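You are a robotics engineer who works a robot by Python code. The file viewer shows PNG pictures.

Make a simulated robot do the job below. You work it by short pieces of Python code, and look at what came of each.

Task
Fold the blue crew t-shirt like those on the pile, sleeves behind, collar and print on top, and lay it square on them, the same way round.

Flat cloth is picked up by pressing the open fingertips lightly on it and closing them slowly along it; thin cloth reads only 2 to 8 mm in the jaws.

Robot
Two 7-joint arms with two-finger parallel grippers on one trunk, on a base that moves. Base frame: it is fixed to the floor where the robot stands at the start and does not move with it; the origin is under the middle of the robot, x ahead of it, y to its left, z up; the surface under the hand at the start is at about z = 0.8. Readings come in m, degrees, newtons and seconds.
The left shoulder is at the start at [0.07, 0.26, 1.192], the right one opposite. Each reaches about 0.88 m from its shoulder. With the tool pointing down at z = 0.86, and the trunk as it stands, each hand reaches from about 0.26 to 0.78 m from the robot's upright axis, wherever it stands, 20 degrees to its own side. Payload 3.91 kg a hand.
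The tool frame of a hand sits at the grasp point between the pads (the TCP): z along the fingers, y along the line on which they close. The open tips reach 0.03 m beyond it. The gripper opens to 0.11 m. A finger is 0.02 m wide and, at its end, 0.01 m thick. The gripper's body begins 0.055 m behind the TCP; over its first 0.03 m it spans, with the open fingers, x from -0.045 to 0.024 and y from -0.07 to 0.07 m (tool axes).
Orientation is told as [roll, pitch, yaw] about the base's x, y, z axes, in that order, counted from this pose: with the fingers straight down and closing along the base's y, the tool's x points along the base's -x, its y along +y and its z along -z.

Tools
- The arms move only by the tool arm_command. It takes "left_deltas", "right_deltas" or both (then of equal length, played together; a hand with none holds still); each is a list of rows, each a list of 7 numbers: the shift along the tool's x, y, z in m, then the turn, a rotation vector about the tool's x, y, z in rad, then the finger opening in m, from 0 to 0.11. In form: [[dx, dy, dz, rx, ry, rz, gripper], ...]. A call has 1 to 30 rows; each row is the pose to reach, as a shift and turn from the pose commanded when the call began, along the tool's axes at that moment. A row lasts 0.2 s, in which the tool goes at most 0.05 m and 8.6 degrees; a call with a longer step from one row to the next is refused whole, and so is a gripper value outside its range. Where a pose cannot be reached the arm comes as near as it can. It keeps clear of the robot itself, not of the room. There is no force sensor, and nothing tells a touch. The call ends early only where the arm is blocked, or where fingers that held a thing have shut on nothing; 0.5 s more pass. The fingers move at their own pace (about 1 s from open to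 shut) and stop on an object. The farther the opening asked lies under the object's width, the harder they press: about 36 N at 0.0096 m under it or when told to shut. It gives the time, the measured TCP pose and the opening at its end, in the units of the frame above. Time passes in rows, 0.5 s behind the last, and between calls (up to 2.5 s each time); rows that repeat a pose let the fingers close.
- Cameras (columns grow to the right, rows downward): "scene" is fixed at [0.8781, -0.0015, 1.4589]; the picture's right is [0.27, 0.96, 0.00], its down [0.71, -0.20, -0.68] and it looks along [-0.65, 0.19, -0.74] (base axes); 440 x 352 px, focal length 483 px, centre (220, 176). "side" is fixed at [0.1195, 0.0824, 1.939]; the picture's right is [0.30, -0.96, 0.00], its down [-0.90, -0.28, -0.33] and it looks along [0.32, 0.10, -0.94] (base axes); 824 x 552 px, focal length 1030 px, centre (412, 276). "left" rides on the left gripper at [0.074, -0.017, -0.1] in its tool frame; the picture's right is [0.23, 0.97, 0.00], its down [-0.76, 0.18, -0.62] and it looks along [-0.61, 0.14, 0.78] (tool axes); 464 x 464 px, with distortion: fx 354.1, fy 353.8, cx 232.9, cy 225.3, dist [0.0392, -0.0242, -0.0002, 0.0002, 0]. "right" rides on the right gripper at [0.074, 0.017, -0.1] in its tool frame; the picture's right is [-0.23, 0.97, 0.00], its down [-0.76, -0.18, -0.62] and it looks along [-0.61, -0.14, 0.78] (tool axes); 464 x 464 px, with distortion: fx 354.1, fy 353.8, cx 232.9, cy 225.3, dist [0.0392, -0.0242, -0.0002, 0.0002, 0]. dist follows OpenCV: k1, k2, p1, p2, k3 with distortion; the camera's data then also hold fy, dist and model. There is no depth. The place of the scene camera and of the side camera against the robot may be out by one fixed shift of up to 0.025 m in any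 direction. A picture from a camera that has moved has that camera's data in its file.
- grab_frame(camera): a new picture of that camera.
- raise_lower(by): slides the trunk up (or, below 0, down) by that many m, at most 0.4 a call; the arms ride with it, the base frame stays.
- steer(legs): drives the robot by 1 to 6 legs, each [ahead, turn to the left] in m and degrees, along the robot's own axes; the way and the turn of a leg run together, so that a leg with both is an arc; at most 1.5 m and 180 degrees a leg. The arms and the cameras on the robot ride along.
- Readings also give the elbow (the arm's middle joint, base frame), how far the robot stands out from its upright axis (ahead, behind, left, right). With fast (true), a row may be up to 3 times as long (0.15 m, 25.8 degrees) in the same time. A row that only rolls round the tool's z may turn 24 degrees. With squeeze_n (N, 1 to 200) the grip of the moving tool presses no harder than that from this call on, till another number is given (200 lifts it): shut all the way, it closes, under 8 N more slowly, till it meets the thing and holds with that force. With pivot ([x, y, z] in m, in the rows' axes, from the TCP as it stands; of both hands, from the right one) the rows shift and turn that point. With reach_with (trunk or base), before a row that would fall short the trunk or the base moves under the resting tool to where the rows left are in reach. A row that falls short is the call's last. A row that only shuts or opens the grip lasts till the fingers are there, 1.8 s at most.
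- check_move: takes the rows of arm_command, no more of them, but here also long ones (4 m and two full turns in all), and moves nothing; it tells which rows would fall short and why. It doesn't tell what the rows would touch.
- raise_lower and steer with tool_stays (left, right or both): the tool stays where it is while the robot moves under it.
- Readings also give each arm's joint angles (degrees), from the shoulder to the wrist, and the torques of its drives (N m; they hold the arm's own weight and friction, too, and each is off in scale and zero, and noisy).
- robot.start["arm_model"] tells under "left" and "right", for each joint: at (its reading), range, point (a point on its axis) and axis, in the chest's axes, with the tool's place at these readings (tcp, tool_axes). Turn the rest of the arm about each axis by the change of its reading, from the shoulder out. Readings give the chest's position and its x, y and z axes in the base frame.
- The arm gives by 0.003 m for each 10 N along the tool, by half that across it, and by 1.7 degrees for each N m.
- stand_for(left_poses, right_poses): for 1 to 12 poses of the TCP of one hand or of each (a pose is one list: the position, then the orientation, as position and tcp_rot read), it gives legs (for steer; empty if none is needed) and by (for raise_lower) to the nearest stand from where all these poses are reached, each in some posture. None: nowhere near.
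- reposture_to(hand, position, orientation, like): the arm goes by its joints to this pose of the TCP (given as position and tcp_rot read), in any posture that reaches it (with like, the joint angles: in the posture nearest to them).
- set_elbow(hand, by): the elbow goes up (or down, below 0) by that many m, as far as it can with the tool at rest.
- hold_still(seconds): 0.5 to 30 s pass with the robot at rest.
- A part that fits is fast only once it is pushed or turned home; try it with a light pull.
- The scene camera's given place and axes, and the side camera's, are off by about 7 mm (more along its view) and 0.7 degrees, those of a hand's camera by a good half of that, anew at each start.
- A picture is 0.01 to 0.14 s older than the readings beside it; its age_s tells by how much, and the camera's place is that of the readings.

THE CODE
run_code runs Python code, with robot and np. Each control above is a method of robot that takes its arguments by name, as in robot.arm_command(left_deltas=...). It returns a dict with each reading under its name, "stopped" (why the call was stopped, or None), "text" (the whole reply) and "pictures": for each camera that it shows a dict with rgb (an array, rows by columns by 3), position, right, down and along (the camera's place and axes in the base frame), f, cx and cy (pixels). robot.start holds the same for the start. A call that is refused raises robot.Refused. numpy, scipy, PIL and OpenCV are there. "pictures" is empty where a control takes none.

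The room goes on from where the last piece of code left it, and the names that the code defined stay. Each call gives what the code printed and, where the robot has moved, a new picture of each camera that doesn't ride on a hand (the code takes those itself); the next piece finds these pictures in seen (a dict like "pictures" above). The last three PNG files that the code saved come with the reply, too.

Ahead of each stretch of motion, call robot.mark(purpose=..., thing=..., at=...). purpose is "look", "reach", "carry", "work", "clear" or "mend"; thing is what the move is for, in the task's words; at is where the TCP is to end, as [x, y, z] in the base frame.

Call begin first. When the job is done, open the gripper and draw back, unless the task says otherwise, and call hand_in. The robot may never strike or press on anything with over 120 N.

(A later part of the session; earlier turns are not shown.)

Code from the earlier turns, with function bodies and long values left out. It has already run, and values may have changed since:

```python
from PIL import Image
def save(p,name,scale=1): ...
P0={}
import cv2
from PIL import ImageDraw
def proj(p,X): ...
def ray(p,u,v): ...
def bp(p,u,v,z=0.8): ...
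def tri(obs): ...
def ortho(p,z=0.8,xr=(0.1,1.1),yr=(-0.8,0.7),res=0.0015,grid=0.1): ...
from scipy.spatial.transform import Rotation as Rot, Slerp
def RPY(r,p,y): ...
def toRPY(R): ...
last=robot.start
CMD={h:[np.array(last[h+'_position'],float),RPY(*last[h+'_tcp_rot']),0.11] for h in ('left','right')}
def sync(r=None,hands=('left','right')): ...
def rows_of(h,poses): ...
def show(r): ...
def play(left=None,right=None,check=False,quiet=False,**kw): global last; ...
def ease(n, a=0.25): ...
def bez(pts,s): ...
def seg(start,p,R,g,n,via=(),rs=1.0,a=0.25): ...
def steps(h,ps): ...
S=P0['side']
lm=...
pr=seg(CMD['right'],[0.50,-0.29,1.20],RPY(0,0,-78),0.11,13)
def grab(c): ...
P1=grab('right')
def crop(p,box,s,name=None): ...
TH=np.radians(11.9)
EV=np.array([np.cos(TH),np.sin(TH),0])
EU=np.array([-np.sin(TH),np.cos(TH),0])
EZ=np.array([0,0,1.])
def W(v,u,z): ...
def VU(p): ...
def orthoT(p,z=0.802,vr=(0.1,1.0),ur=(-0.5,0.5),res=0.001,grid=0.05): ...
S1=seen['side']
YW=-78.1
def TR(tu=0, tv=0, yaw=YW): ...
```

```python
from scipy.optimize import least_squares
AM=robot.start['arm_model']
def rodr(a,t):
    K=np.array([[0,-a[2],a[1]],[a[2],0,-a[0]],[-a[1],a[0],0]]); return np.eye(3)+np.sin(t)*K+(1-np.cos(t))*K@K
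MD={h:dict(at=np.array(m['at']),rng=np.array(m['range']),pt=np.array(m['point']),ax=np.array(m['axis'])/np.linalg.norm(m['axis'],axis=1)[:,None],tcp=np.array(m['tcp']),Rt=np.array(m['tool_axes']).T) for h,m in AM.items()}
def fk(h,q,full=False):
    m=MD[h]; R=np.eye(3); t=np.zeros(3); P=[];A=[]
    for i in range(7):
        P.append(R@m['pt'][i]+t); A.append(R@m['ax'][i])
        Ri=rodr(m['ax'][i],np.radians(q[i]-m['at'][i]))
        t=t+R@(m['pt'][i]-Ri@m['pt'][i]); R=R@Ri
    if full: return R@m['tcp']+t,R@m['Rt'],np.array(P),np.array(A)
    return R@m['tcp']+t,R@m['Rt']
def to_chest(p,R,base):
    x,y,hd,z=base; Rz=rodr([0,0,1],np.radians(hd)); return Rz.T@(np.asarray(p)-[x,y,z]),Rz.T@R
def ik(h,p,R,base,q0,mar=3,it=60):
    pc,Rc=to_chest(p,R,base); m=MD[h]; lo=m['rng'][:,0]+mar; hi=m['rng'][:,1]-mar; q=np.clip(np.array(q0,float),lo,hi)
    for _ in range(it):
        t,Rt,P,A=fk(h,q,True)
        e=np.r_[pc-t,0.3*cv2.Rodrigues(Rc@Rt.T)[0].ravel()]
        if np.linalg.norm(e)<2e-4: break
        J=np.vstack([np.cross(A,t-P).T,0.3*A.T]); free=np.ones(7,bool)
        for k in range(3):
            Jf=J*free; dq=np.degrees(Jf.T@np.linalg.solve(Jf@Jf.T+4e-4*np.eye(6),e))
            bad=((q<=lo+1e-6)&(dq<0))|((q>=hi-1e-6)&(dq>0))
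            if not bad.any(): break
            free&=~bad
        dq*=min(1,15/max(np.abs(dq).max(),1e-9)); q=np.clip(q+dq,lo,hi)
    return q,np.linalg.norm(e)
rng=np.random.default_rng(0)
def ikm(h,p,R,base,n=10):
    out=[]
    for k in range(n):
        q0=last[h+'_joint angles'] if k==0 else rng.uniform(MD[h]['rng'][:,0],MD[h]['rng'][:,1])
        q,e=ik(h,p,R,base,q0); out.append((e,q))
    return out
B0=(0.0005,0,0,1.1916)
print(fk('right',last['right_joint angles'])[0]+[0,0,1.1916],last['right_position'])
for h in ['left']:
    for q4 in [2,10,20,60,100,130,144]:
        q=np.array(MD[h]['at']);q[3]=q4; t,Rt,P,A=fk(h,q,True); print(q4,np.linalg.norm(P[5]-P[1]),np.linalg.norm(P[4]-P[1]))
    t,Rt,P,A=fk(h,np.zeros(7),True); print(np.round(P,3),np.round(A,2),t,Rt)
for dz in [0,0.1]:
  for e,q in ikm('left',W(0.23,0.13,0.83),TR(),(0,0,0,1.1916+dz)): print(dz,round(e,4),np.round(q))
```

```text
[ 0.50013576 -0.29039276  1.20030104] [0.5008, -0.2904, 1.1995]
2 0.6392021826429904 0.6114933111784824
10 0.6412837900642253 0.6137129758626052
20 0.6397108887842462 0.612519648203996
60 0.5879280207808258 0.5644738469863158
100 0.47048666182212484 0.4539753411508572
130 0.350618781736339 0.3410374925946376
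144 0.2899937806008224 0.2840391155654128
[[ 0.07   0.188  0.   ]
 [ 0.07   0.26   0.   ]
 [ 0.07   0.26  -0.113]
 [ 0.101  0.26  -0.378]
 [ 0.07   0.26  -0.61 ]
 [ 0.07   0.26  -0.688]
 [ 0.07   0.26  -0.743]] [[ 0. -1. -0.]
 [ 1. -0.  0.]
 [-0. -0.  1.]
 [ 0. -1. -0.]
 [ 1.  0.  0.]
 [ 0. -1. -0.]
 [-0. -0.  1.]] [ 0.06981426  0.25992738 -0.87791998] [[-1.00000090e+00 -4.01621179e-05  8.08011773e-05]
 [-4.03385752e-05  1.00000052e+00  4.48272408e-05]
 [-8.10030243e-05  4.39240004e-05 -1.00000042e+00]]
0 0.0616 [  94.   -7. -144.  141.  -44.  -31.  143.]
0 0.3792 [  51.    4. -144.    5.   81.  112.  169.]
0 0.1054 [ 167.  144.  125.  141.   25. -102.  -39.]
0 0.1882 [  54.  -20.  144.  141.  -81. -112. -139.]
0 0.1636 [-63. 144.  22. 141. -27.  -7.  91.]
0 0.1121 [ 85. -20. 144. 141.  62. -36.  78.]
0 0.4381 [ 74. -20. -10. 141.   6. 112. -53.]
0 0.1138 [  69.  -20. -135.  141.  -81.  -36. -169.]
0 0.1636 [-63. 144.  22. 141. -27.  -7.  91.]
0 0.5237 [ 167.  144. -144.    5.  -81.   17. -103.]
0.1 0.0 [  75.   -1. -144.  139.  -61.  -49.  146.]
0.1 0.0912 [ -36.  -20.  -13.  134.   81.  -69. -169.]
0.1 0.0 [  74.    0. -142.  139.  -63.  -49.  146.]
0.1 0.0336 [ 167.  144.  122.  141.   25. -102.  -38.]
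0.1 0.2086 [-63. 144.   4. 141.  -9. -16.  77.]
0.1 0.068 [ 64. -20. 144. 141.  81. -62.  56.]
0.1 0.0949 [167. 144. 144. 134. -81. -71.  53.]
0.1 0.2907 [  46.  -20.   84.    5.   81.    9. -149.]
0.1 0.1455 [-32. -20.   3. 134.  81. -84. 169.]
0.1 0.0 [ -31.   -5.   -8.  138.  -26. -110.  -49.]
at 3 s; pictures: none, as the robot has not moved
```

```python
def reach(h,u,R,base,v0=0.6,step=0.005,z=0.83):
    q,e=ik(h,W(v0,u,z),R,base,last[h+'_joint angles'],it=200)
    if e>1e-3:
        c=[x for x in ikm(h,W(v0,u,z),R,base) if x[0]<1e-3]
        if not c: return None
        q=c[0][1]
    v=v0
    while True:
        q2,e=ik(h,W(v+step,u,z),R,base,q)
        if e>1e-3: return round(v,3),np.round(q).tolist()
        v+=step;q=q2
for dz in [0.12,0,-0.1,-0.18]:
    b=(0,0,0,1.1916+dz)
    print('dz',dz)
    print(' L vert',reach('left',0.13,TR(),b),' near',reach('left',0.13,TR(),b,step=-0.005))
    print(' R vert',reach('right',-0.345,TR(),b))
    for t in [20,40]:
        print(' L',t,reach('left',0.13,TR(tv=t,yaw=11.9),b),' R',reach('right',-0.345,TR(tv=t,yaw=11.9),b))
```

```text
dz 0.12
 L vert (0.71, [76.0, 4.0, -144.0, 26.0, -45.0, 38.0, 57.0])  near (0.175, [62.0, -8.0, -144.0, 138.0, -80.0, -54.0, 168.0])
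 R vert (0.605, [77.0, -1.0, -144.0, 29.0, -45.0, 35.0, -140.0])
 L 20 (0.785, [70.0, 2.0, -144.0, 14.0, -33.0, 26.0, 149.0])  R (0.685, [72.0, -2.0, -144.0, 19.0, -28.0, 26.0, 134.0])
 L 40 (0.83, [68.0, 5.0, -134.0, 18.0, -22.0, 0.0, 143.0])  R (0.735, [56.0, -2.0, -12.0, 10.0, -10.0, -25.0, 7.0])
dz 0
 L vert (0.745, [87.0, 3.0, -144.0, 25.0, -56.0, 45.0, 50.0])  near (0.34, [102.0, 13.0, -141.0, 141.0, -47.0, -26.0, 124.0])
 R vert (0.64, [89.0, -2.0, -144.0, 31.0, -53.0, 43.0, -143.0])
 L 20 (0.825, [82.0, 2.0, -144.0, 15.0, -42.0, 33.0, 144.0])  R (0.725, [82.0, -5.0, -142.0, 14.0, -39.0, 35.0, 128.0])
 L 40 (0.89, [68.0, 5.0, -24.0, 10.0, -10.0, -37.0, 34.0])  R (0.785, [66.0, -10.0, 27.0, 16.0, 16.0, -38.0, -39.0])
dz -0.1
 L vert (0.75, [99.0, 5.0, -144.0, 34.0, -62.0, 48.0, 49.0])  near (0.39, [121.0, 21.0, -136.0, 141.0, -47.0, -5.0, 118.0])
 R vert (0.65, [98.0, -3.0, -144.0, 31.0, -62.0, 49.0, -149.0])
 L 20 None  R (0.76, [75.0, -5.0, -1.0, 17.0, -7.0, -72.0, -1.0])
 L 40 (0.915, [73.0, 2.0, -2.0, 16.0, 7.0, -49.0, 4.0])  R (0.81, [74.0, -2.0, -11.0, 15.0, -18.0, -47.0, 14.0])
dz -0.18
 L vert (0.745, [104.0, 4.0, -144.0, 30.0, -73.0, 53.0, 39.0])  near (0.4, [132.0, 26.0, -129.0, 141.0, -51.0, 11.0, 118.0])
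 R vert (0.645, [105.0, -3.0, -144.0, 31.0, -71.0, 54.0, -156.0])
 L 20 None  R (0.74, [100.0, -4.0, -144.0, 20.0, -50.0, 46.0, 126.0])
 L 40 (0.63, [127.0, 20.0, -144.0, 119.0, -48.0, -25.0, -169.0])  R (0.82, [83.0, -3.0, -7.0, 10.0, -16.0, -51.0, 11.0])
at 3 s; pictures: none, as the robot has not moved
```

```python
def track(h,poses,base,q0):
    q=np.array(q0,float); worst=0; qs=[]
    for p,R,g in poses:
        q,e=ik(h,p,R,base,q,mar=2); worst=max(worst,e); qs.append(q)
    qs=np.array(qs); return round(worst,4),np.round(qs.min(0)).tolist(),np.round(qs.max(0)).tolist(),qs[-1]
for dz in [0.04,0.08,0.12]:
    b=(0,0,11.9,1.1916+dz)
    for h,u,v0,v1 in [('left',0.13,0.225,0.62),('right',-0.345,0.34,0.50)]:
        p,R=fk(h,last[h+'_joint angles']); Rz=rodr([0,0,1],TH); st=(Rz@p+[0,0,b[3]],Rz@R,0.11)
        ps=seg(st,W(v0,u,0.83),TR(),0.05,20,via=[W(v0,u,1.0)])
        r1=track(h,ps,b,last[h+'_joint angles'])
        ps2=seg(ps[-1],W(v1,u,0.84),TR(tv=-20),0,15,via=[W((v0+v1)/2,u,0.83+(v1-v0)*0.85)])
        r2=track(h,ps2,b,r1[3])
        print(dz,h,r1[0],np.round(r1[3]),r2[0],r2[1],r2[2])
```

```text
0.04 left 0.0416 [  94.  -15. -145.  142.  -45.  -38.  139.] 0.0246 [87.0, -15.0, -145.0, 32.0, -68.0, -36.0, 46.0] [130.0, 4.0, -144.0, 142.0, -26.0, 56.0, 138.0]
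0.04 right 0.0002 [  97.   49. -141.  130.  -50.  -23. -110.] 0.0002 [97.0, 28.0, -141.0, 81.0, -57.0, -22.0, -129.0] [109.0, 49.0, -137.0, 130.0, -50.0, 29.0, -109.0]
0.08 left 0.0293 [  85.  -11. -145.  136.  -49.  -40.  134.] 0.0323 [82.0, -10.0, -145.0, 29.0, -65.0, -39.0, 47.0] [116.0, 11.0, -132.0, 139.0, -43.0, 54.0, 134.0]
0.08 right 0.0001 [  91.   47. -141.  124.  -45.  -25. -114.] 0.0002 [91.0, 26.0, -141.0, 76.0, -55.0, -24.0, -130.0] [103.0, 47.0, -138.0, 124.0, -45.0, 28.0, -112.0]
0.12 left 0.0154 [  78.   -7. -145.  129.  -50.  -41.  126.] 0.0428 [79.0, -8.0, -145.0, 33.0, -56.0, -40.0, 54.0] [110.0, 11.0, -132.0, 134.0, -45.0, 51.0, 126.0]
0.12 right 0.0001 [  85.   46. -141.  118.  -40.  -26. -118.] 0.0001 [85.0, 24.0, -141.0, 70.0, -52.0, -26.0, -131.0] [97.0, 46.0, -138.0, 118.0, -41.0, 28.0, -115.0]
at 3 s; pictures: none, as the robot has not moved
```

```python
import time
def rmap(h,R,base,vs,us,q0,z=0.83):
    print('      '+' '.join('%5.2f'%u for u in us))
    for v in vs:
        s=''
        for u in us:
            q,e=ik(h,W(v,u,z),R,base,q0,mar=2,it=80)
            s+=('   ok ' if e<1e-3 else '%5.0f '%(e*1000))
        print('%5.2f '%v+s)
t0=time.time()
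vs=np.arange(0.8,0.14,-0.05); us=np.arange(0.6,-0.31,-0.1)
for dz in [0,0.12]:
    print('elbow up dz',dz); rmap('left',TR(),(0,0,11.9,1.1916+dz),vs,us,[110,30,-125,100,-60,20,70])
print('elbow low dz .12'); rmap('left',TR(),(0,0,11.9,1.1916+0.12),vs,us,[20,20,-10,80,0,-90,-90])
print(time.time()-t0)
```

```text
elbow up dz 0
       0.60  0.50  0.40  0.30  0.20  0.10  0.00 -0.10 -0.20 -0.30
 0.80   137   113    93    82    83    96   121   144   193   257 
 0.75   101    73    51    39    40    54    73   112   168   234 
 0.70    66    34     8    ok    ok    15    37    81   146   207 
 0.65    32    ok    ok    ok    ok    ok     4    65   118   180 
 0.60    ok    ok    ok    ok    ok    ok    ok    31    95   164 
 0.55    ok    ok    ok    ok    ok    ok    ok     8    76   149 
 0.50    ok    ok    ok    ok    ok    ok    ok    ok    61   141 
 0.45    ok    ok    ok    ok    ok    ok    ok    ok    50   135 
 0.40    ok    ok    ok    ok    ok    ok    ok    ok    47   135 
 0.35    ok    ok    ok    ok    ok    ok    ok    ok    50   124 
 0.30    ok    ok    ok     4    ok    ok    ok    ok    59   130 
 0.25    ok    ok     9    38    34    ok    ok    15    73   139 
 0.20    ok    ok    35    69    64    23    ok    37    90   151 
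 0.15    ok    ok    49    94    90    47    30    62   109   167 
elbow up dz 0.12
       0.60  0.50  0.40  0.30  0.20  0.10  0.00 -0.10 -0.20 -0.30
 0.80   163   132   115   107   109   122   144   171   218   277 
 0.75   123    94    75    66    69    83   108   136   190   254 
 0.70    88    56    35    26    28    44    71   107   165   248 
 0.65    53    19    ok    ok    ok     4    30    78   153   234 
 0.60    17    ok    ok    ok    ok    ok    ok    59   131   193 
 0.55    ok    ok    ok    ok    ok    ok    ok    12    95   171 
 0.50    ok    ok    ok    ok    ok    ok    ok    ok    70   146 
 0.45    ok    ok    ok    ok    ok    ok    ok    ok    58   129 
 0.40    ok    ok    ok    ok    ok    ok    ok    ok    51   124 
 0.35    ok    ok    ok    ok    ok    ok    ok    ok    45   128 
 0.30    ok    ok    ok    ok    ok    ok    ok    ok    46    99 
 0.25    ok    ok    ok    ok    ok    ok    ok    ok    53    90 
 0.20    ok    ok    ok    ok    ok    ok    ok    14    62    83 
 0.15    ok    ok    ok    ok    ok    ok    ok    32    72    78 
elbow low dz .12
       0.60  0.50  0.40  0.30  0.20  0.10  0.00 -0.10 -0.20 -0.30
 0.80   150   118    97    86    87   100   122   166   243   306 
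 0.75   112    79    56    45    47    59    84   135   183   295 
 0.70    74    40    16     4     5    20    47    94   162   242 
 0.65    40     1    ok    ok    ok    ok     8    71   167   268 
 0.60     3    ok    ok    ok    ok    ok    ok    45   134   186 
 0.55    ok    ok    ok    ok    ok    ok    ok    12    96   163 
 0.50    ok    ok    ok    ok    ok    ok    ok     8    73   147 
 0.45    ok    ok    ok    ok    ok    ok    ok    ok    64   137 
 0.40    ok    ok    ok    ok    ok    ok    ok    ok    49   121 
 0.35    ok    ok    ok    ok    ok    ok    ok    ok    34   111 
 0.30    ok    ok    ok    ok    ok    ok    ok    ok    20    99 
 0.25    ok    ok    ok    ok    ok    ok    ok    ok     8    90 
 0.20    ok    ok    ok    ok    ok    ok    ok    ok    ok    83 
 0.15    ok    ok    ok    ok    ok    ok    ok    ok    ok    78 
3.011904001235962
at 3 s; pictures: none, as the robot has not moved
```

```python
for dz in [0.11,0.14,0.17]:
    b=(0,0,0,1.1916+dz)
    for h,u,v0,v1 in [('left',0.135,0.225,0.62),('right',-0.345,0.34,0.50)]:
        p,R=fk(h,last[h+'_joint angles']); st=(p+[0,0,b[3]],R,0.11)
        ps=seg(st,W(v0,u,0.83),TR(),0.05,20,via=[W(v0+0.05,u,1.0)])
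        r1=track(h,ps,b,last[h+'_joint angles'])
        ps2=seg(ps[-1],W(v1,u,0.84),TR(tv=-20),0,15,via=[W((v0+v1)/2,u,0.83+(v1-v0)*0.85)])
        r2=track(h,ps2,b,r1[3])
        print(dz,h,r1[0],np.round(r1[3]),r2[0],r2[1],r2[2])
for dz in [0.14]:
    print('elbow up dz',dz); rmap('left',TR(),(0,0,0,1.1916+dz),np.arange(0.7,0.14,-0.05),np.arange(0.2,0.04,-0.03),[110,30,-125,100,-60,20,70])
```

```text
0.11 left 0.0336 [  73.   -0. -145.  137.  -60.  -51.  144.] 0.0088 [74.0, 0.0, -145.0, 43.0, -60.0, -50.0, 59.0] [117.0, 22.0, -143.0, 142.0, -38.0, 48.0, 144.0]
0.11 right 0.0002 [  88.   30. -139.  111.  -43.  -18. -118.] 0.0002 [84.0, 4.0, -145.0, 50.0, -55.0, -17.0, -138.0] [97.0, 30.0, -136.0, 111.0, -43.0, 40.0, -116.0]
0.14 left 0.0199 [  69.    4. -145.  131.  -56.  -51.  134.] 0.0002 [70.0, 3.0, -145.0, 25.0, -58.0, -51.0, 49.0] [106.0, 28.0, -133.0, 140.0, -47.0, 53.0, 134.0]
0.14 right 0.0002 [  84.   29. -139.  107.  -40.  -19. -120.] 0.0002 [78.0, 1.0, -145.0, 41.0, -57.0, -18.0, -143.0] [93.0, 29.0, -136.0, 107.0, -40.0, 42.0, -119.0]
0.17 left 0.0074 [  66.    7. -145.  126.  -51.  -51.  124.] 0.009 [67.0, 2.0, -145.0, 23.0, -56.0, -51.0, 50.0] [102.0, 26.0, -135.0, 136.0, -45.0, 52.0, 125.0]
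0.17 right 0.0002 [  80.   28. -140.  102.  -37.  -19. -123.] 0.0033 [70.0, -3.0, -145.0, 24.0, -63.0, -18.0, -153.0] [89.0, 28.0, -137.0, 102.0, -38.0, 45.0, -121.0]
elbow up dz 0.14
       0.20  0.17  0.14  0.11  0.08  0.05
 0.70    ok    ok    ok    ok     6    15 
 0.65    ok    ok    ok    ok    ok    ok 
 0.60    ok    ok    ok    ok    ok    ok 
 0.55    ok    ok    ok    ok    ok    ok 
 0.50    ok    ok    ok    ok    ok    ok 
 0.45    ok    ok    ok    ok    ok    ok 
 0.40    ok    ok    ok    ok    ok    ok 
 0.35    ok    ok    ok    ok    ok    ok 
 0.30    ok    ok    ok    ok    ok    ok 
 0.25    ok    ok    ok    ok    ok    ok 
 0.20    ok    ok    ok    ok    ok    ok 
 0.15     9     9     5    ok    ok    ok
at 3 s; pictures: none, as the robot has not moved
```

```python
gl=W(0.222,0.14,0.87); gr=W(0.337,-0.353,0.87)
robot.mark(purpose="reach",thing="near sleeve and hem corner of the blue t-shirt",at=list(map(float,gl)))
last=robot.raise_lower(by=0.14,tool_stays='both'); show(last); sync()
pl=seg(CMD['left'],gl,TR(),0.05,15,via=[W(0.42,0.17,0.87)],rs=0.95)
pr=seg(CMD['right'],gr,TR(),0.04,15,via=[W(0.345,-0.353,1.0)],rs=0.8)
print(steps('left',pl),steps('right',pr))
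c=play(left=pl,right=pr,check=True)
```

```text
left [0.5329, 0.3361, 1.0356] [0.0, 0.0, -0.1] w 0.1099 err [ 0.   0.1 -0.5] q [107.5, 38.4, -128.5, 98.8, -61.0, 9.5, 148.1] tq [14.09, -1.99, 4.62, 0.07, -0.06, -0.12, -0.19] elb [0.373, 0.476, 1.408]
right [0.5003, -0.2902, 1.1997] [0.0, 0.0, -77.9] w 0.1099 err [ 0.3 -0.2 -0.3] q [132.0, 33.5, -131.4, 110.3, -63.8, 26.7, -121.8] tq [19.85, -3.65, 6.74, -3.82, 0.21, 0.26, -0.08] elb [0.328, -0.45, 1.537]
t 5.9 stopped None base [0.0015, 0.0011, -0.0] chest [0.0002, 0.0, 1.3324]
(np.float64(0.037541784264788526), np.float64(7.298245614035103)) (np.float64(0.03075694130645279), np.float64(0.022222222222233582))
every row is in reach
at 6 s; pictures: scene, side
```

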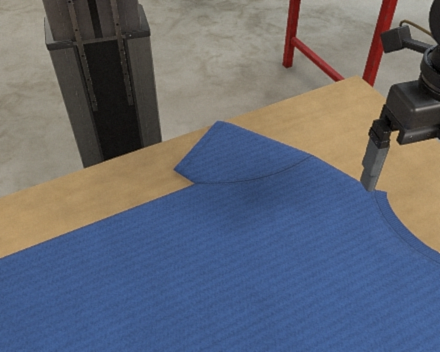

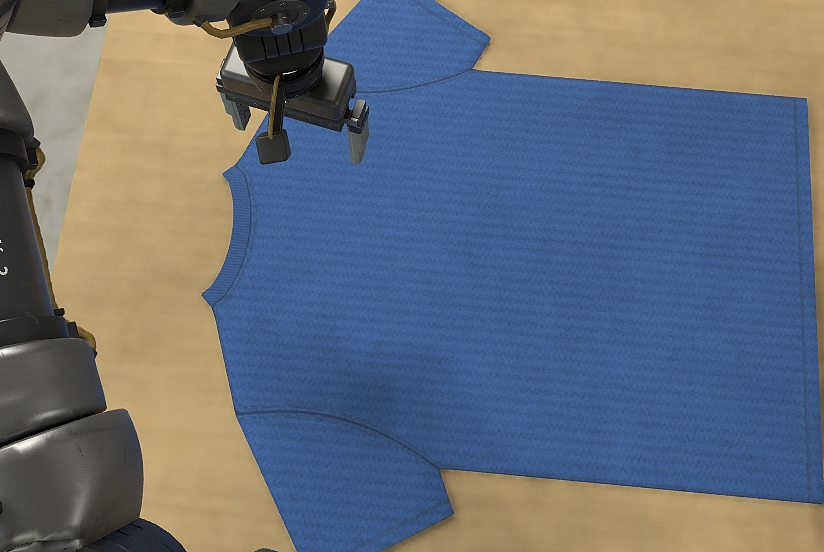

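```python
r=play(left=pl,right=pr)
L2=grab('left');R2=grab('right'); save(L2,'l.png',2); save(R2,'r.png',2)
```

```text
left [0.1885, 0.1828, 0.8705] [0.2, -0.2, -78.1] w 0.0502 err [0.1 0.  0.5] q [69.1, 2.8, -138.6, 140.5, -73.8, -51.1, 151.4] tq [7.19, -1.41, 1.2, 5.71, -0.05, 0.0, -0.2] elb [0.416, 0.258, 1.175]
right [0.4023, -0.2756, 0.8702] [-0.1, 0.0, -78.1] w 0.0406 err [-0.2  0.3  0.2] q [82.9, 36.7, -126.5, 112.4, -53.3, -19.7, -120.9] tq [19.38, 1.22, 6.15, 1.86, 0.19, 0.09, -0.01] elb [0.384, -0.466, 1.274]
t 9.4 stopped None base [0.0015, 0.0011, -0.0] chest [0.0002, 0.0005, 1.3318]
at 9 s; pictures: scene, side, l.png, r.png
```

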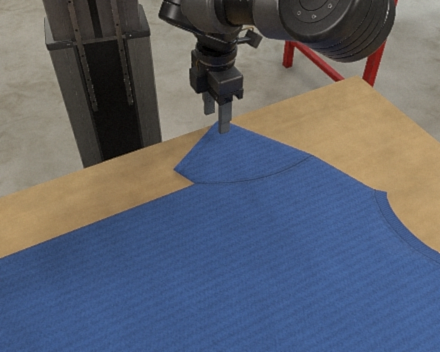

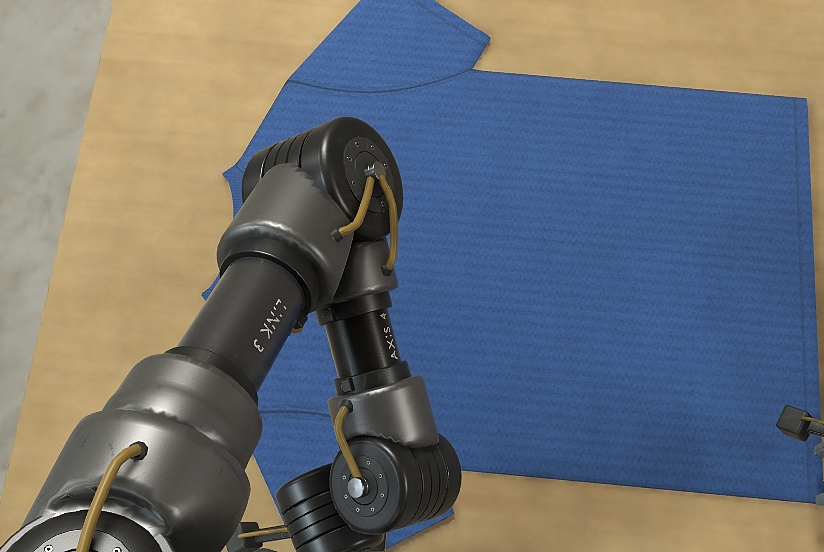

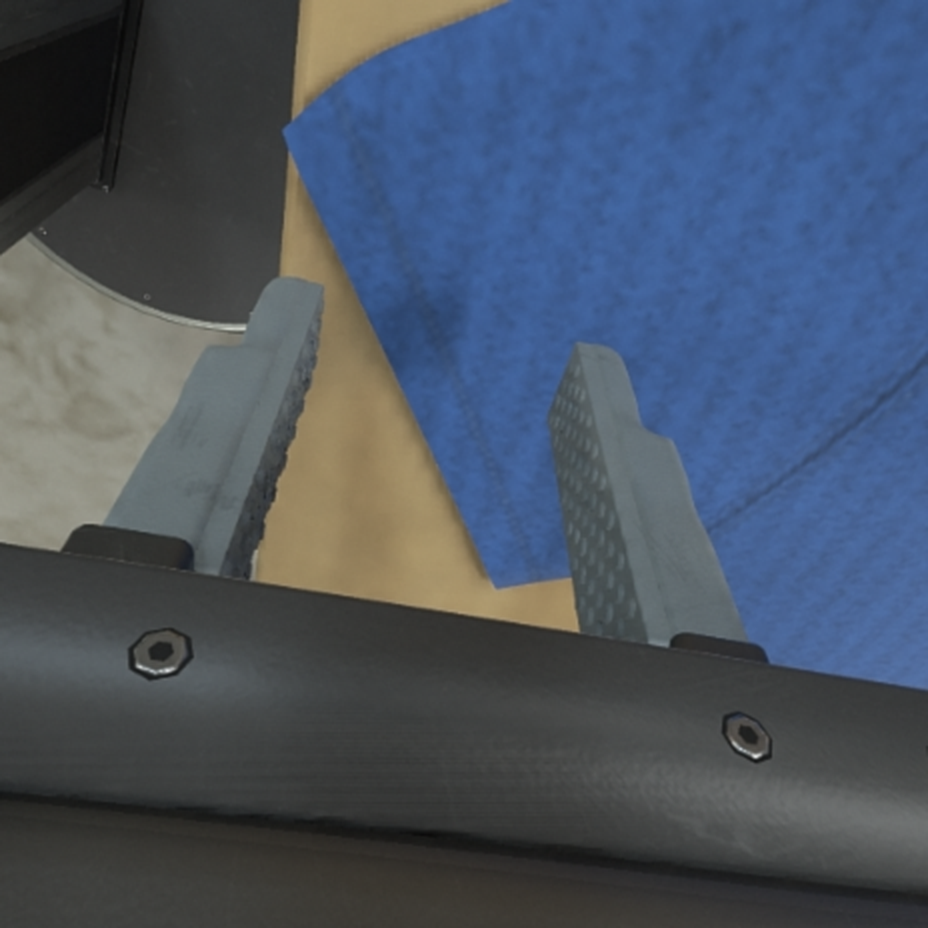

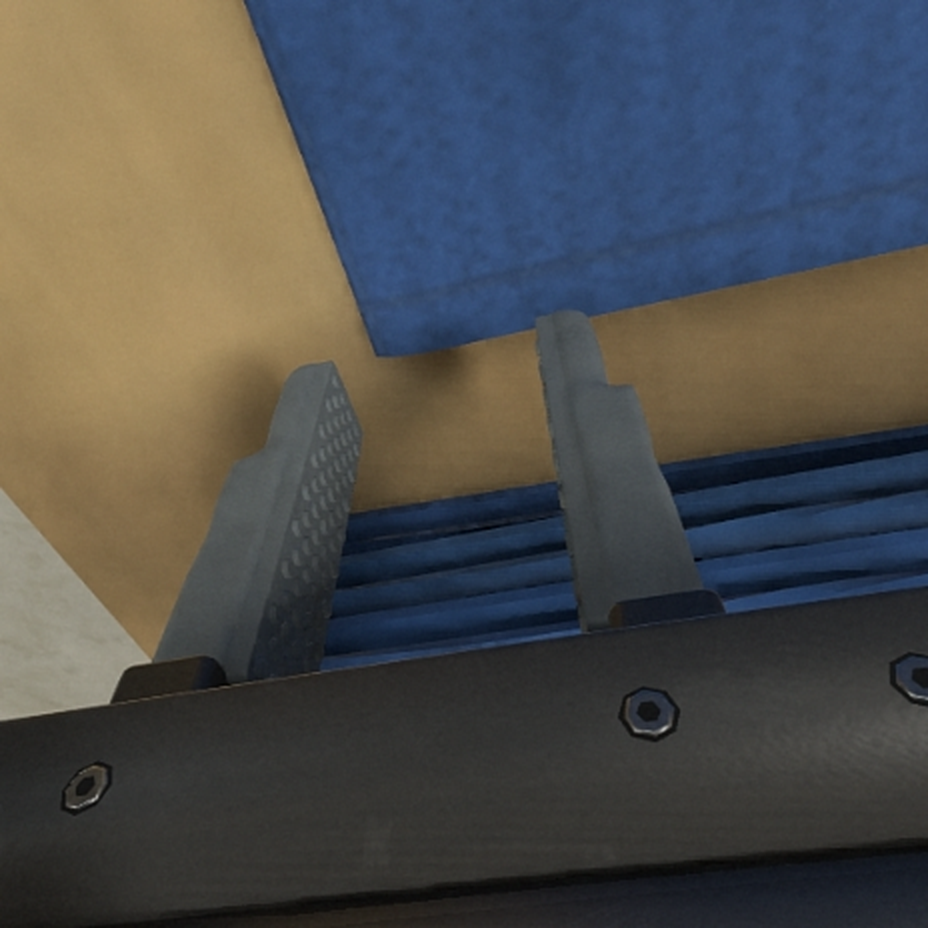

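```python
SC2=seen['scene']
crop(SC2,(30,0,190,180),5,'a.png')
im=Image.fromarray(np.clip(255*(L2['rgb'][:200,:180]/255.)**0.5,0,255).astype(np.uint8)).resize((900,1000),Image.BICUBIC); im.save('b.png')
print('hem corner',tri([(R2,188.5,178),(P1,133,30)]), VU(bp(R2,188.5,178,0.802)))
print('sleeve tip',VU(bp(L2,141.5,65,0.802)),'u-end',VU(bp(L2,248,294,0.802)), tri([(L2,248,294),(S,454,513)]))
print('edge',VU(bp(L2,150,0)),VU(bp(L2,141,135)),VU(bp(R2,0,244)),VU(bp(R2,75,327)))
for uv in [(68,0),(54,95)]:
    d=ray(L2,*uv); print('az',np.degrees(np.arctan2(d[1],d[0])),[np.round(bp(L2,*uv,z),3) for z in (0.2,0.3,0.4)])
print(L2['position'])
for uv in [(15,118),(73,154),(122,165)]: print([np.round(bp(L2,*uv,z),3) for z in (0.2,0.25,0.3,0.35)])
```

```text
hem corner (array([ 0.37598966, -0.2995915 ,  0.80547215]), [array([-1.5,  0.5]), array([ 0.7, -0.2])]) [ 0.3060508  -0.37245782  0.802     ]
sleeve tip [0.17523306 0.16213212 0.802     ] u-end [0.26066432 0.02280386 0.802     ] (array([0.25243673, 0.07581244, 0.80129723]), [array([2.3, 0.3]), array([0.2, 1.7])])
edge [0.1766243  0.18718622 0.8       ] [0.17683262 0.12767885 0.8       ] [ 0.17379206 -0.39364257  0.8       ] [ 0.17658707 -0.48442728  0.8       ]
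az -138.40660022051094 [array([-0.079,  0.043,  0.2  ]), array([-0.048,  0.07 ,  0.3  ]), array([-0.018,  0.097,  0.4  ])]
az -120.57465996544786 [array([-0.079, -0.147,  0.2  ]), array([-0.048, -0.095,  0.3  ]), array([-0.018, -0.043,  0.4  ])]
[0.1563 0.2516 0.9706]
[array([-0.15 , -0.236,  0.2  ]), array([-0.13 , -0.204,  0.25 ]), array([-0.11 , -0.173,  0.3  ]), array([-0.09 , -0.141,  0.35 ])]
[array([-0.02 , -0.272,  0.2  ]), array([-0.008, -0.238,  0.25 ]), array([ 0.003, -0.204,  0.3  ]), array([ 0.015, -0.17 ,  0.35 ])]
[array([ 0.092, -0.252,  0.2  ]), array([ 0.097, -0.219,  0.25 ]), array([ 0.101, -0.186,  0.3  ]), array([ 0.105, -0.154,  0.35 ])]
at 9 s; pictures: a.png, b.png
```

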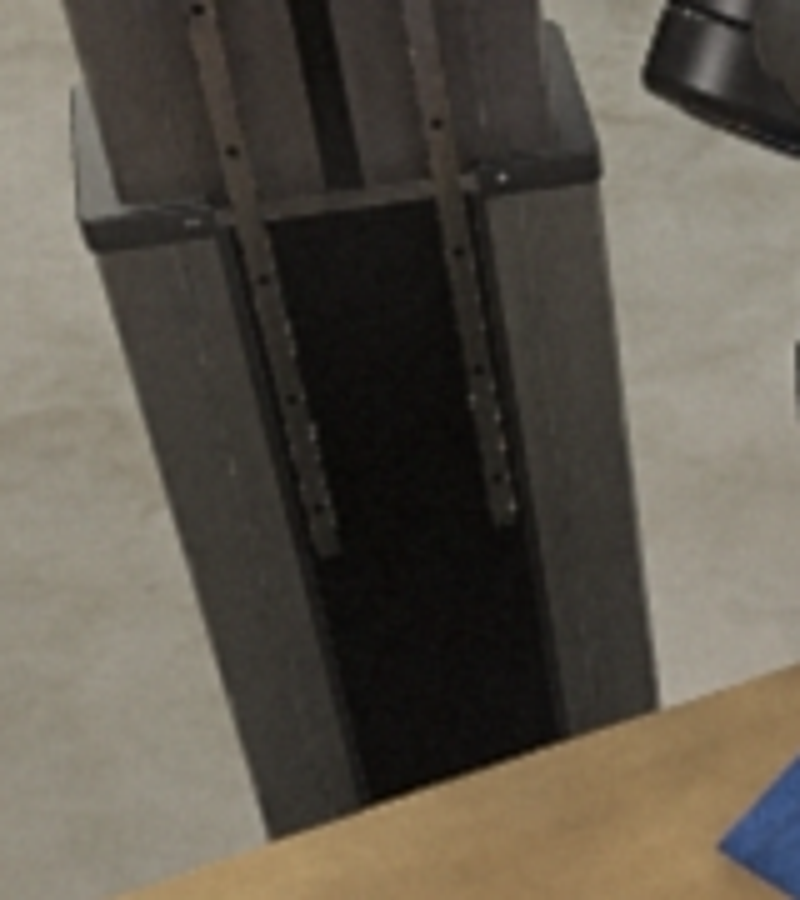

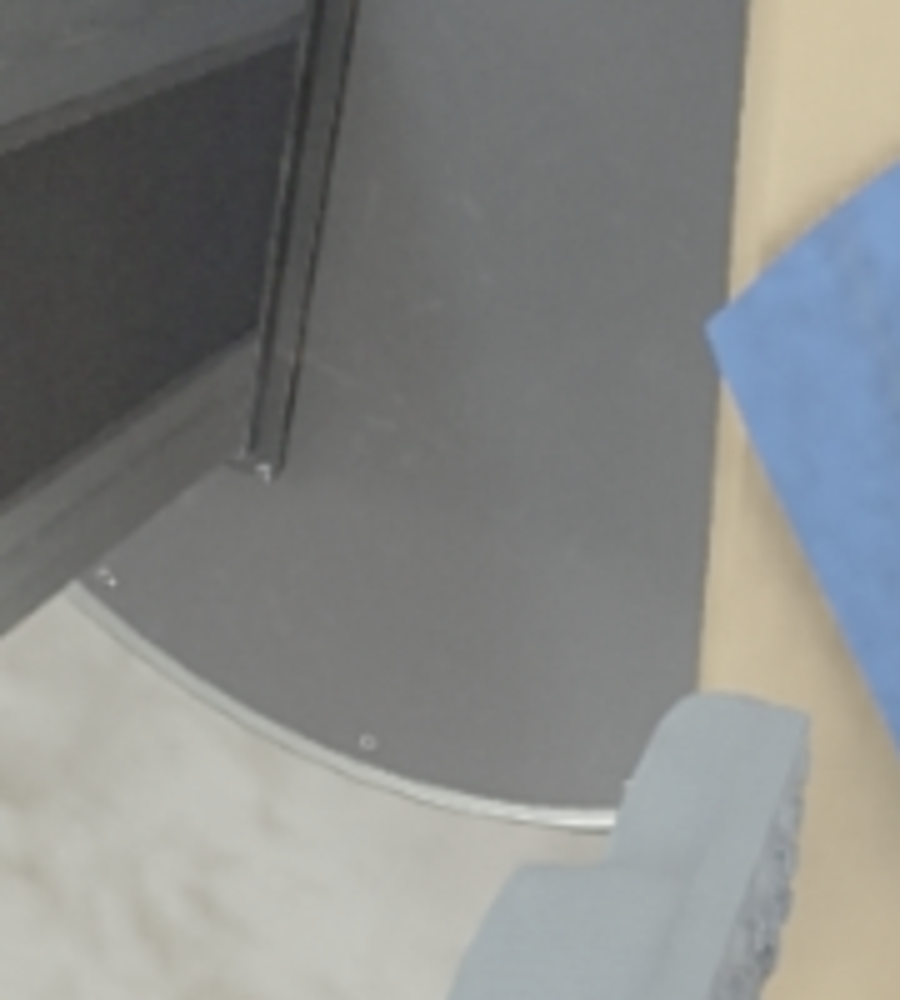

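```python
def tips(h,p,r,name,box=(100,100,364,364),s=4,zt=None):
    P=np.array(r[h+'_position']);R=RPY(*r[h+'_tcp_rot']);w=r[h+'_width']
    im=crop(p,box,s); d=ImageDraw.Draw(im)
    for sg in (-1,1):
        for zz,col in ((0.03,'red'),)+(((zt,'yellow'),) if zt else ()):
            c=[P+R@np.array([a,sg*(w/2+b),zz]) for a,b in [(0.01,0),(0.01,0.01),(-0.01,0.01),(-0.01,0),(0.01,0)]]
            uv=(proj(p,np.array(c))+0.5-box[:2])*s; d.line([tuple(x) for x in uv],fill=col,width=1)
    im.save(name)
tips('left',L2,last,'a.png',box=(100,40,364,304),zt=0.068); tips('right',R2,last,'b.png',box=(100,40,364,304),zt=0.068)
```

```text
at 9 s; pictures: a.png, b.png
```

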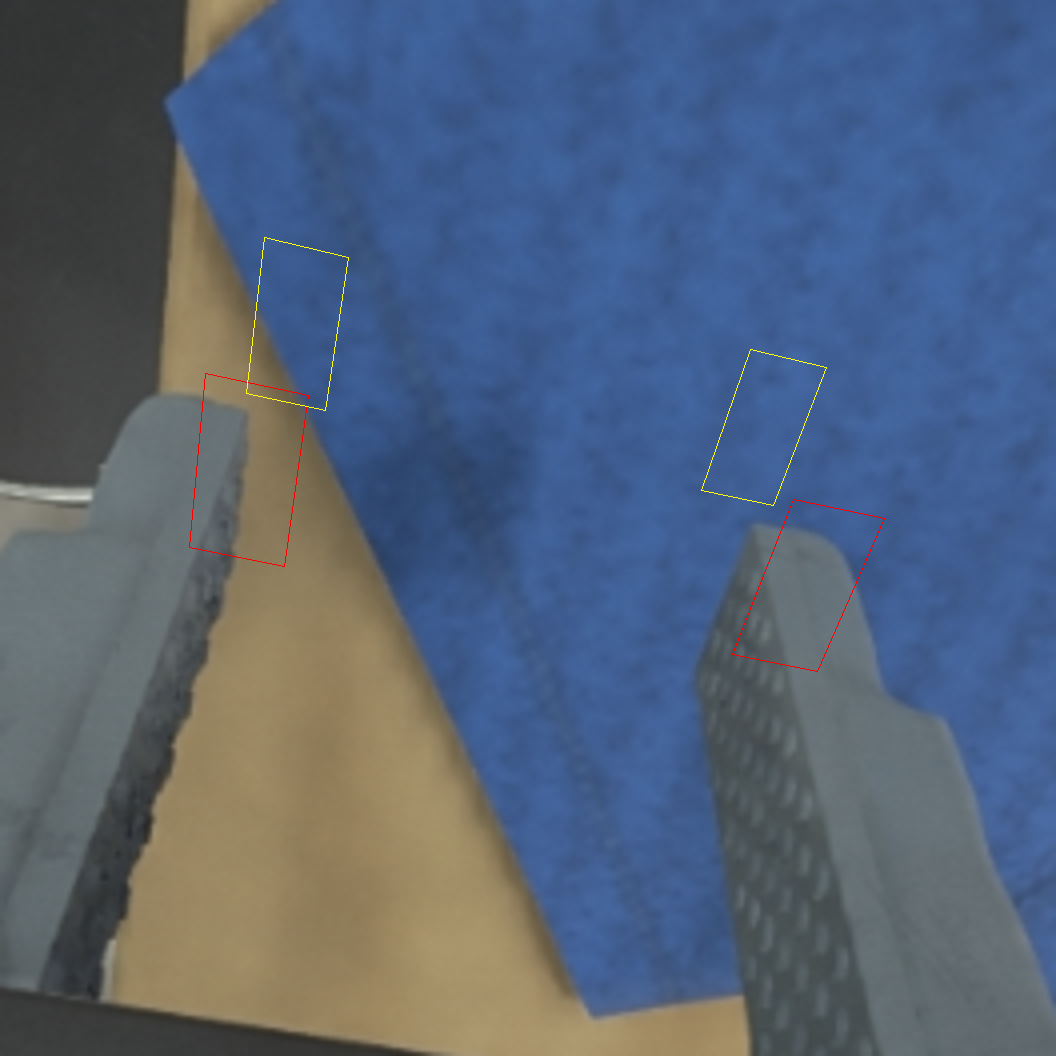

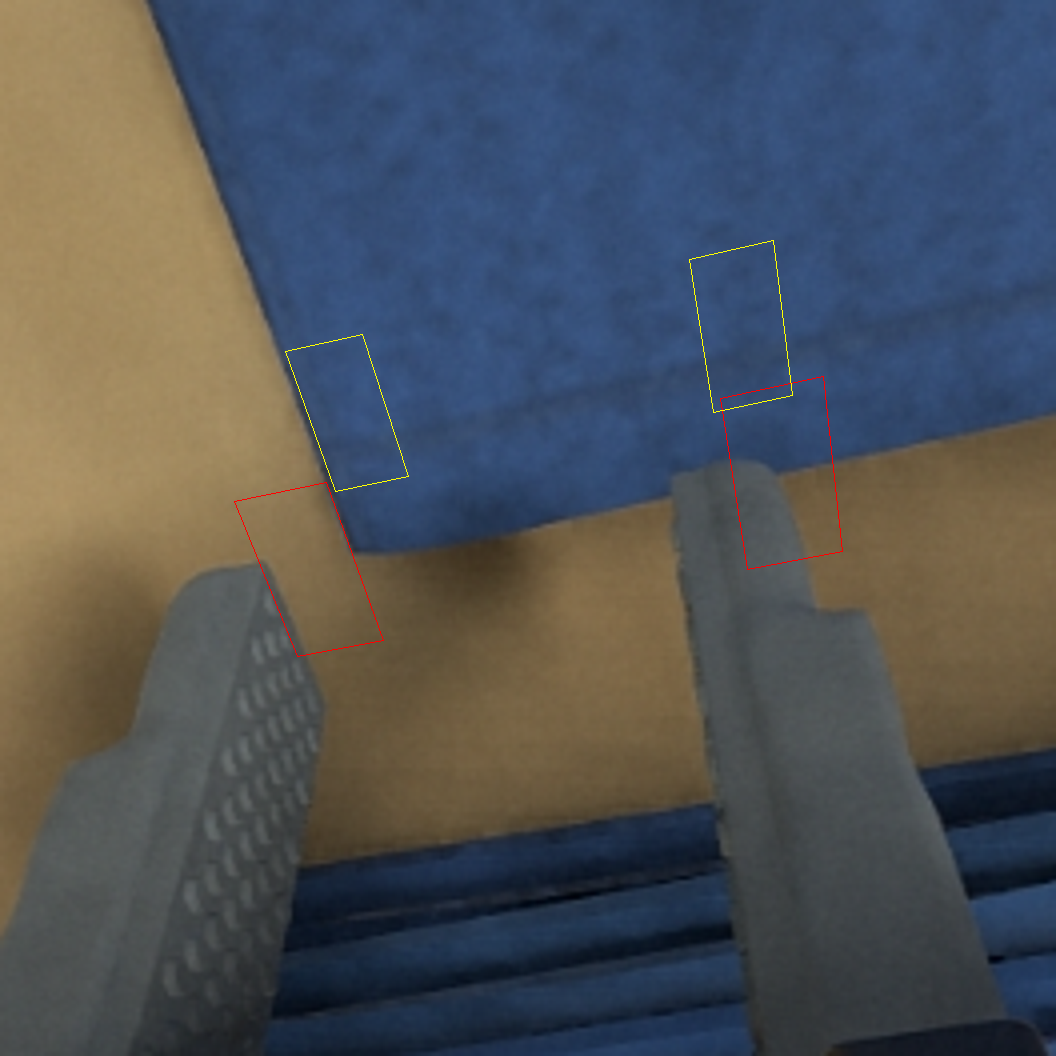

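```python
def corr(p,x):
    A=np.array([p['right'],p['down'],p['along']]).T
    U_,_,Vt=np.linalg.svd(A);A=U_@Vt
    B=A@Rot.from_rotvec(x[3:6]).as_matrix(); q=dict(p); q['position']=p['position']+A@x[:3]; q['right'],q['down'],q['along']=B.T; return q
st=robot.start; r2=last
def tp(r,h,sx,sy): return np.array(r[h+'_position'])+RPY(*r[h+'_tcp_rot'])@np.array([sx*0.01,sy*r[h+'_width']/2,0.03])
known=[('left',L2,tp(r2,'left',1,-1),(161.5,142.5)),('left',L2,tp(r2,'left',1,1),(288.25,171)),('left',L2,tp(r2,'left',-1,1),(273.75,208.75)),
('left',P0['left'],tp(st,'left',1,-1),(81.5,125)),('left',P0['left'],tp(st,'left',-1,-1),(82.5,170.5)),('left',P0['left'],tp(st,'left',1,1),(356,186)),('left',P0['left'],tp(st,'left',-1,1),(337.5,220.5)),
('right',R2,tp(r2,'right',1,-1),(166,180.75)),('right',R2,tp(r2,'right',-1,-1),(181,218)),('right',R2,tp(r2,'right',1,1),(268.25,159.25)),
('right',P0['right'],tp(st,'right',1,-1),(88.5,197)),('right',P0['right'],tp(st,'right',-1,-1),(108.5,231)),('right',P0['right'],tp(st,'right',1,1),(358,139.5)),('right',P0['right'],tp(st,'right',-1,1),(359,183.5))]
SC=P0['scene']
LM={'hem_near':[('side',S,823,503),('right',P0['right'],44.5,106),('right',P1,133,30),('right',R2,188.5,178)],
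'sl_near_u':[('side',S,454,513),('scene',SC,174,170),('left',L2,248.5,294.5)],
'tip_near':[('scene',SC,219,120.5),('left',L2,141.3,65.3)],
'pit_near':[('side',S,440,468),('scene',SC,194.5,183.5)],
'neck_near':[('side',S,202,294),('scene',SC,386.5,192)],
'sh_near':[('side',S,236,413),('scene',SC,312,155.5)],
'neck_far':[('side',S,222,174),('left',P0['left'],353.5,111)],
'pit_far':[('side',S,473,69),('left',P0['left'],89,242.5)],
'sl_far_u':[('side',S,490,37),('left',P0['left'],82,269.5)],
'sh_far':[('side',S,288,81),('left',P0['left'],277,221)],
'hem_far':[('side',S,807,98)]}
names=list(LM); cams=['left','right','side','scene']
x0=np.r_[np.zeros(24),0.802,np.concatenate([bp(o[0][1],*o[0][2:],0.802)[:2] for o in LM.values()])]
def res(x):
    c={n:x[6*i:6*i+6] for i,n in enumerate(cams)}; o=[]
    for n,p,X,uv in known: o+=list((proj(corr(p,c[n]),X)-uv)/1.0)
    for i,k in enumerate(names):
        X=np.r_[x[25+2*i:27+2*i],x[24]]
        for n,p,u,v in LM[k]: o+=list((proj(corr(p,c[n]),X)-[u,v])/0.8)
    for n in cams: o+=list(c[n][:3]/(0.004 if n in('left','right') else 0.012))+list(c[n][3:]/np.radians(0.4 if n in('left','right') else 0.7))
    return np.array(o)
sol=least_squares(res,x0,x_scale=0.01); CAL={n:sol.x[6*i:6*i+6] for i,n in enumerate(cams)}
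cov=np.linalg.inv(sol.jac.T@sol.jac)
print('z',sol.x[24],np.sqrt(cov[24,24]),'rms',np.sqrt(np.mean(sol.fun**2)))
for n in cams: print(n,np.round(CAL[n][:3]*1000,1),np.round(np.degrees(CAL[n][3:]),2))
for i,k in enumerate(names): print(k,np.round(VU(np.r_[sol.x[25+2*i:27+2*i],sol.x[24]]),4))
print(np.round(sol.fun[:28],1))
cP0r=corr(P0['right'],CAL['right']);cP1=corr(P1,CAL['right']);cR2=corr(R2,CAL['right'])
X,e=tri([(cP0r,138,305.5),(cP1,368.5,34)]);print(VU(X),e)
X,e=tri([(cP0r,145,291.5),(cP1,361,21.5)]);print(VU(X),e)
```

```text
z 0.8001999633760243 0.0011271967995244811 rms 0.8875870430890817
left [ 4.8 -2.4  3.7] [ 0.08 -0.04 -0.24]
right [ 5.6 -7.2  2.7] [ 0.07 -0.07  0.23]
side [3.6 3.9 9.8] [ 0.11 -0.43 -0.14]
scene [-3.8 -2.8 18.3] [ 0.03 -0.23 -0.39]
hem_near [ 0.3137 -0.3666  0.8002]
sl_near_u [0.2649 0.0269 0.8002]
tip_near [0.18   0.1635 0.8002]
pit_near [0.3114 0.0463 0.8002]
neck_near [0.4846 0.3383 0.8002]
sh_near [0.3497 0.2766 0.8002]
neck_far [0.6372 0.3383 0.8002]
pit_far [0.8097 0.0497 0.8002]
sl_far_u [0.8574 0.0309 0.8002]
sh_far [0.7704 0.2784 0.8002]
hem_far [ 0.8075 -0.364   0.8002]
[ 1.6  0.2 -0.3 -1.4 -0.7  0.1 -0.5  0.1  0.1  1.   0.7 -1.3 -0.7  1.5
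  0.4 -3.1  1.2 -1.7 -2.2 -2.5 -0.1  0.7  1.2  2.7  0.4  1.7  0.1  2.3]
[ 0.58226778 -0.42620473  0.84229607] [array([-0.7, -0.2]), array([ 0.7, -0.9])]
[ 0.57905493 -0.41631717  0.82278001] [array([-0.4, -0.1]), array([ 0.4, -0.5])]
at 9 s; pictures: none, as the robot has not moved
```

```python
def G(c): return corr(grab(c),CAL[c])
gl=W(0.226,0.142,0.829); gr=W(0.341,-0.350,0.829)
robot.mark(purpose="reach",thing="near sleeve and hem corner of the blue t-shirt",at=list(map(float,gl)))
def down(h,g,w,R=None,hs=(0.028,0.014,0.005,0.002,0)):
    R=CMD[h][1] if R is None else R
    return [(g+EZ*a,R,w) for a in hs]
r=play(left=down('left',gl,0.05),right=down('right',gr,0.04))
L3=G('left');R3=G('right')
def two(a,b,name,box=(60,20,404,364),s=2):
    A=crop(a,box,s);B=crop(b,box,s); im=Image.new('RGB',(A.width*2,A.height)); im.paste(A,(0,0)); im.paste(B,(A.width,0)); im.save(name)
two(L3,R3,'a.png')
```

```text
left [0.1919, 0.1851, 0.8326] [0.1, -0.2, -78.2] w 0.0498 err [ 0.  -0.5  3.6] q [64.0, 11.4, -135.4, 132.2, -67.9, -52.2, 132.7] tq [6.35, -0.52, 0.72, 4.37, 0.23, -0.09, -0.17] elb [0.398, 0.313, 1.148]
right [0.4054, -0.272, 0.8321] [0.1, 0.0, -78.1] w 0.0403 err [-0.4  0.2  3.1] q [77.9, 34.7, -126.6, 106.0, -49.6, -20.8, -124.9] tq [17.49, 1.83, 4.89, 1.31, 0.53, 0.12, -0.02] elb [0.384, -0.455, 1.246]
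t 10.8 stopped None base [0.0015, 0.0011, -0.0] chest [-0.001, -0.0, 1.3322]
at 11 s; pictures: scene, side, a.png
```

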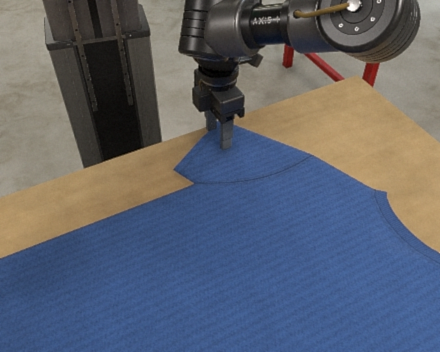

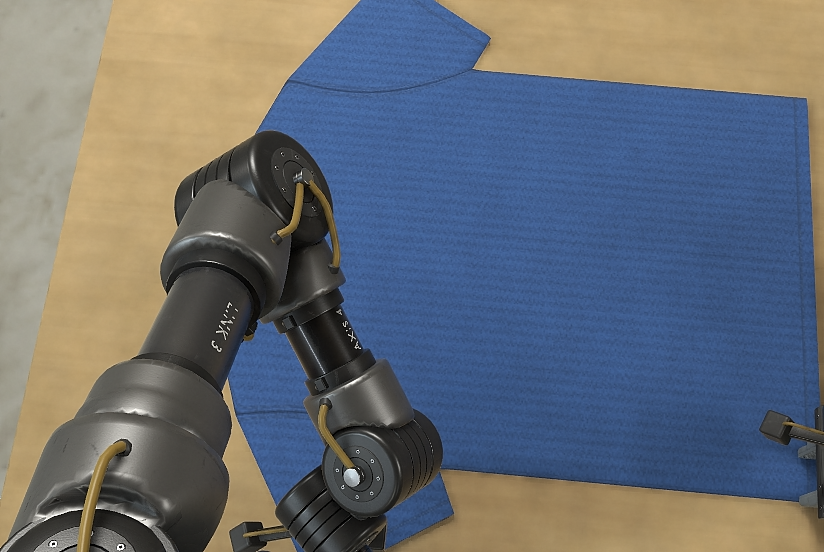

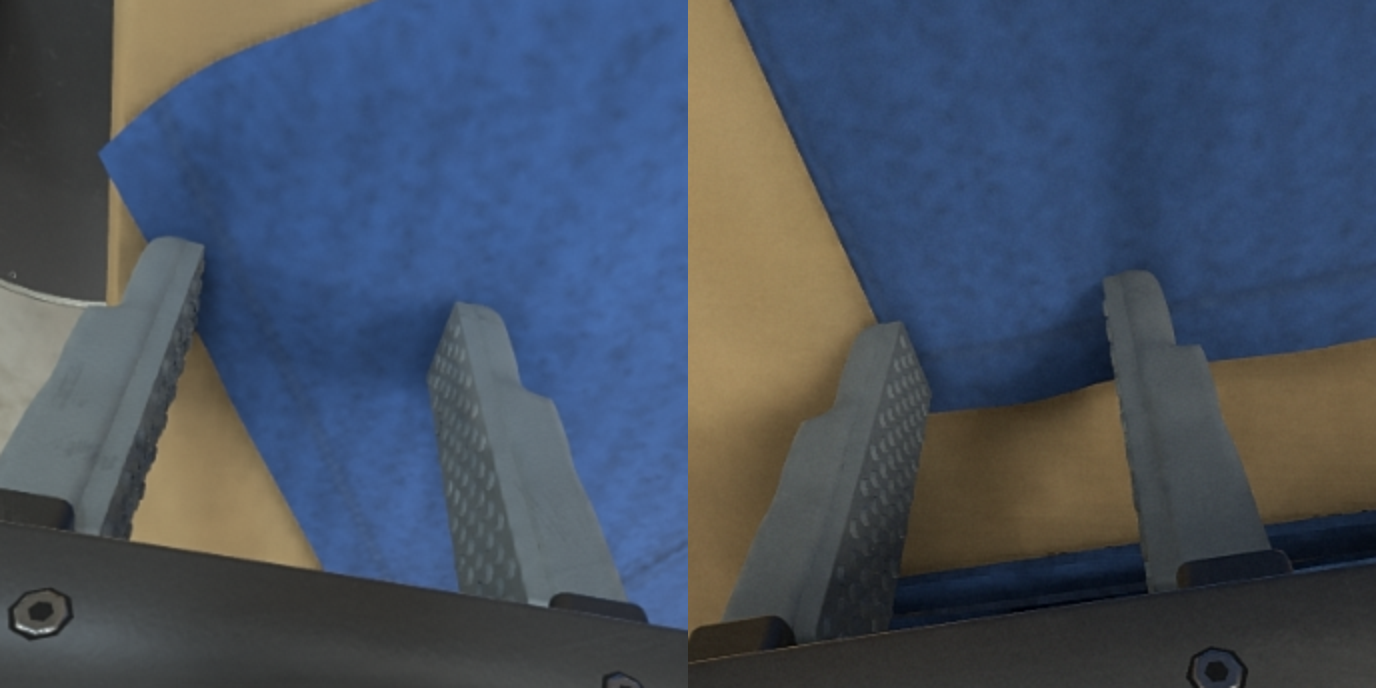

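```python
robot.mark(purpose="work",thing="pinch the near side of the blue t-shirt",at=list(map(float,gl+EV*0.023)))
def pinch(h,dirv,n=7,wend=0.004,dz=0.001,frac=1.0):
    p,R,w=CMD[h]; out=[]
    for k in range(1,n+1):
        wk=w*(1-k/n); out.append((p+dirv*frac*(w-max(wk,wend))/2+EZ*dz,R,wk))
    return out+[out[-1]]
r=play(left=pinch('left',EV),right=pinch('right',EV))
L4=G('left');R4=G('right'); two(L4,R4,'a.png')
```

```text
left [0.2135, 0.1892, 0.8327] [0.0, 0.2, -78.0] w 0.0033 err [-0.9 -1.1  2.7] q [65.3, 15.8, -132.0, 130.4, -66.1, -48.9, 125.0] tq [8.34, -0.05, 1.21, 3.62, -0.17, -0.44, -0.27] elb [0.398, 0.341, 1.159]
right [0.4219, -0.2685, 0.8324] [0.0, -0.1, -78.1] w 0.004 err [-1.6 -0.   2.4] q [78.3, 33.4, -126.0, 102.9, -50.0, -18.3, -125.8] tq [18.49, 1.73, 5.35, 0.19, 0.55, -0.17, -0.07] elb [0.389, -0.447, 1.247]
t 12.9 stopped None base [0.0015, 0.0011, -0.0] chest [-0.0012, -0.0, 1.3323]
at 13 s; pictures: scene, side, a.png
```

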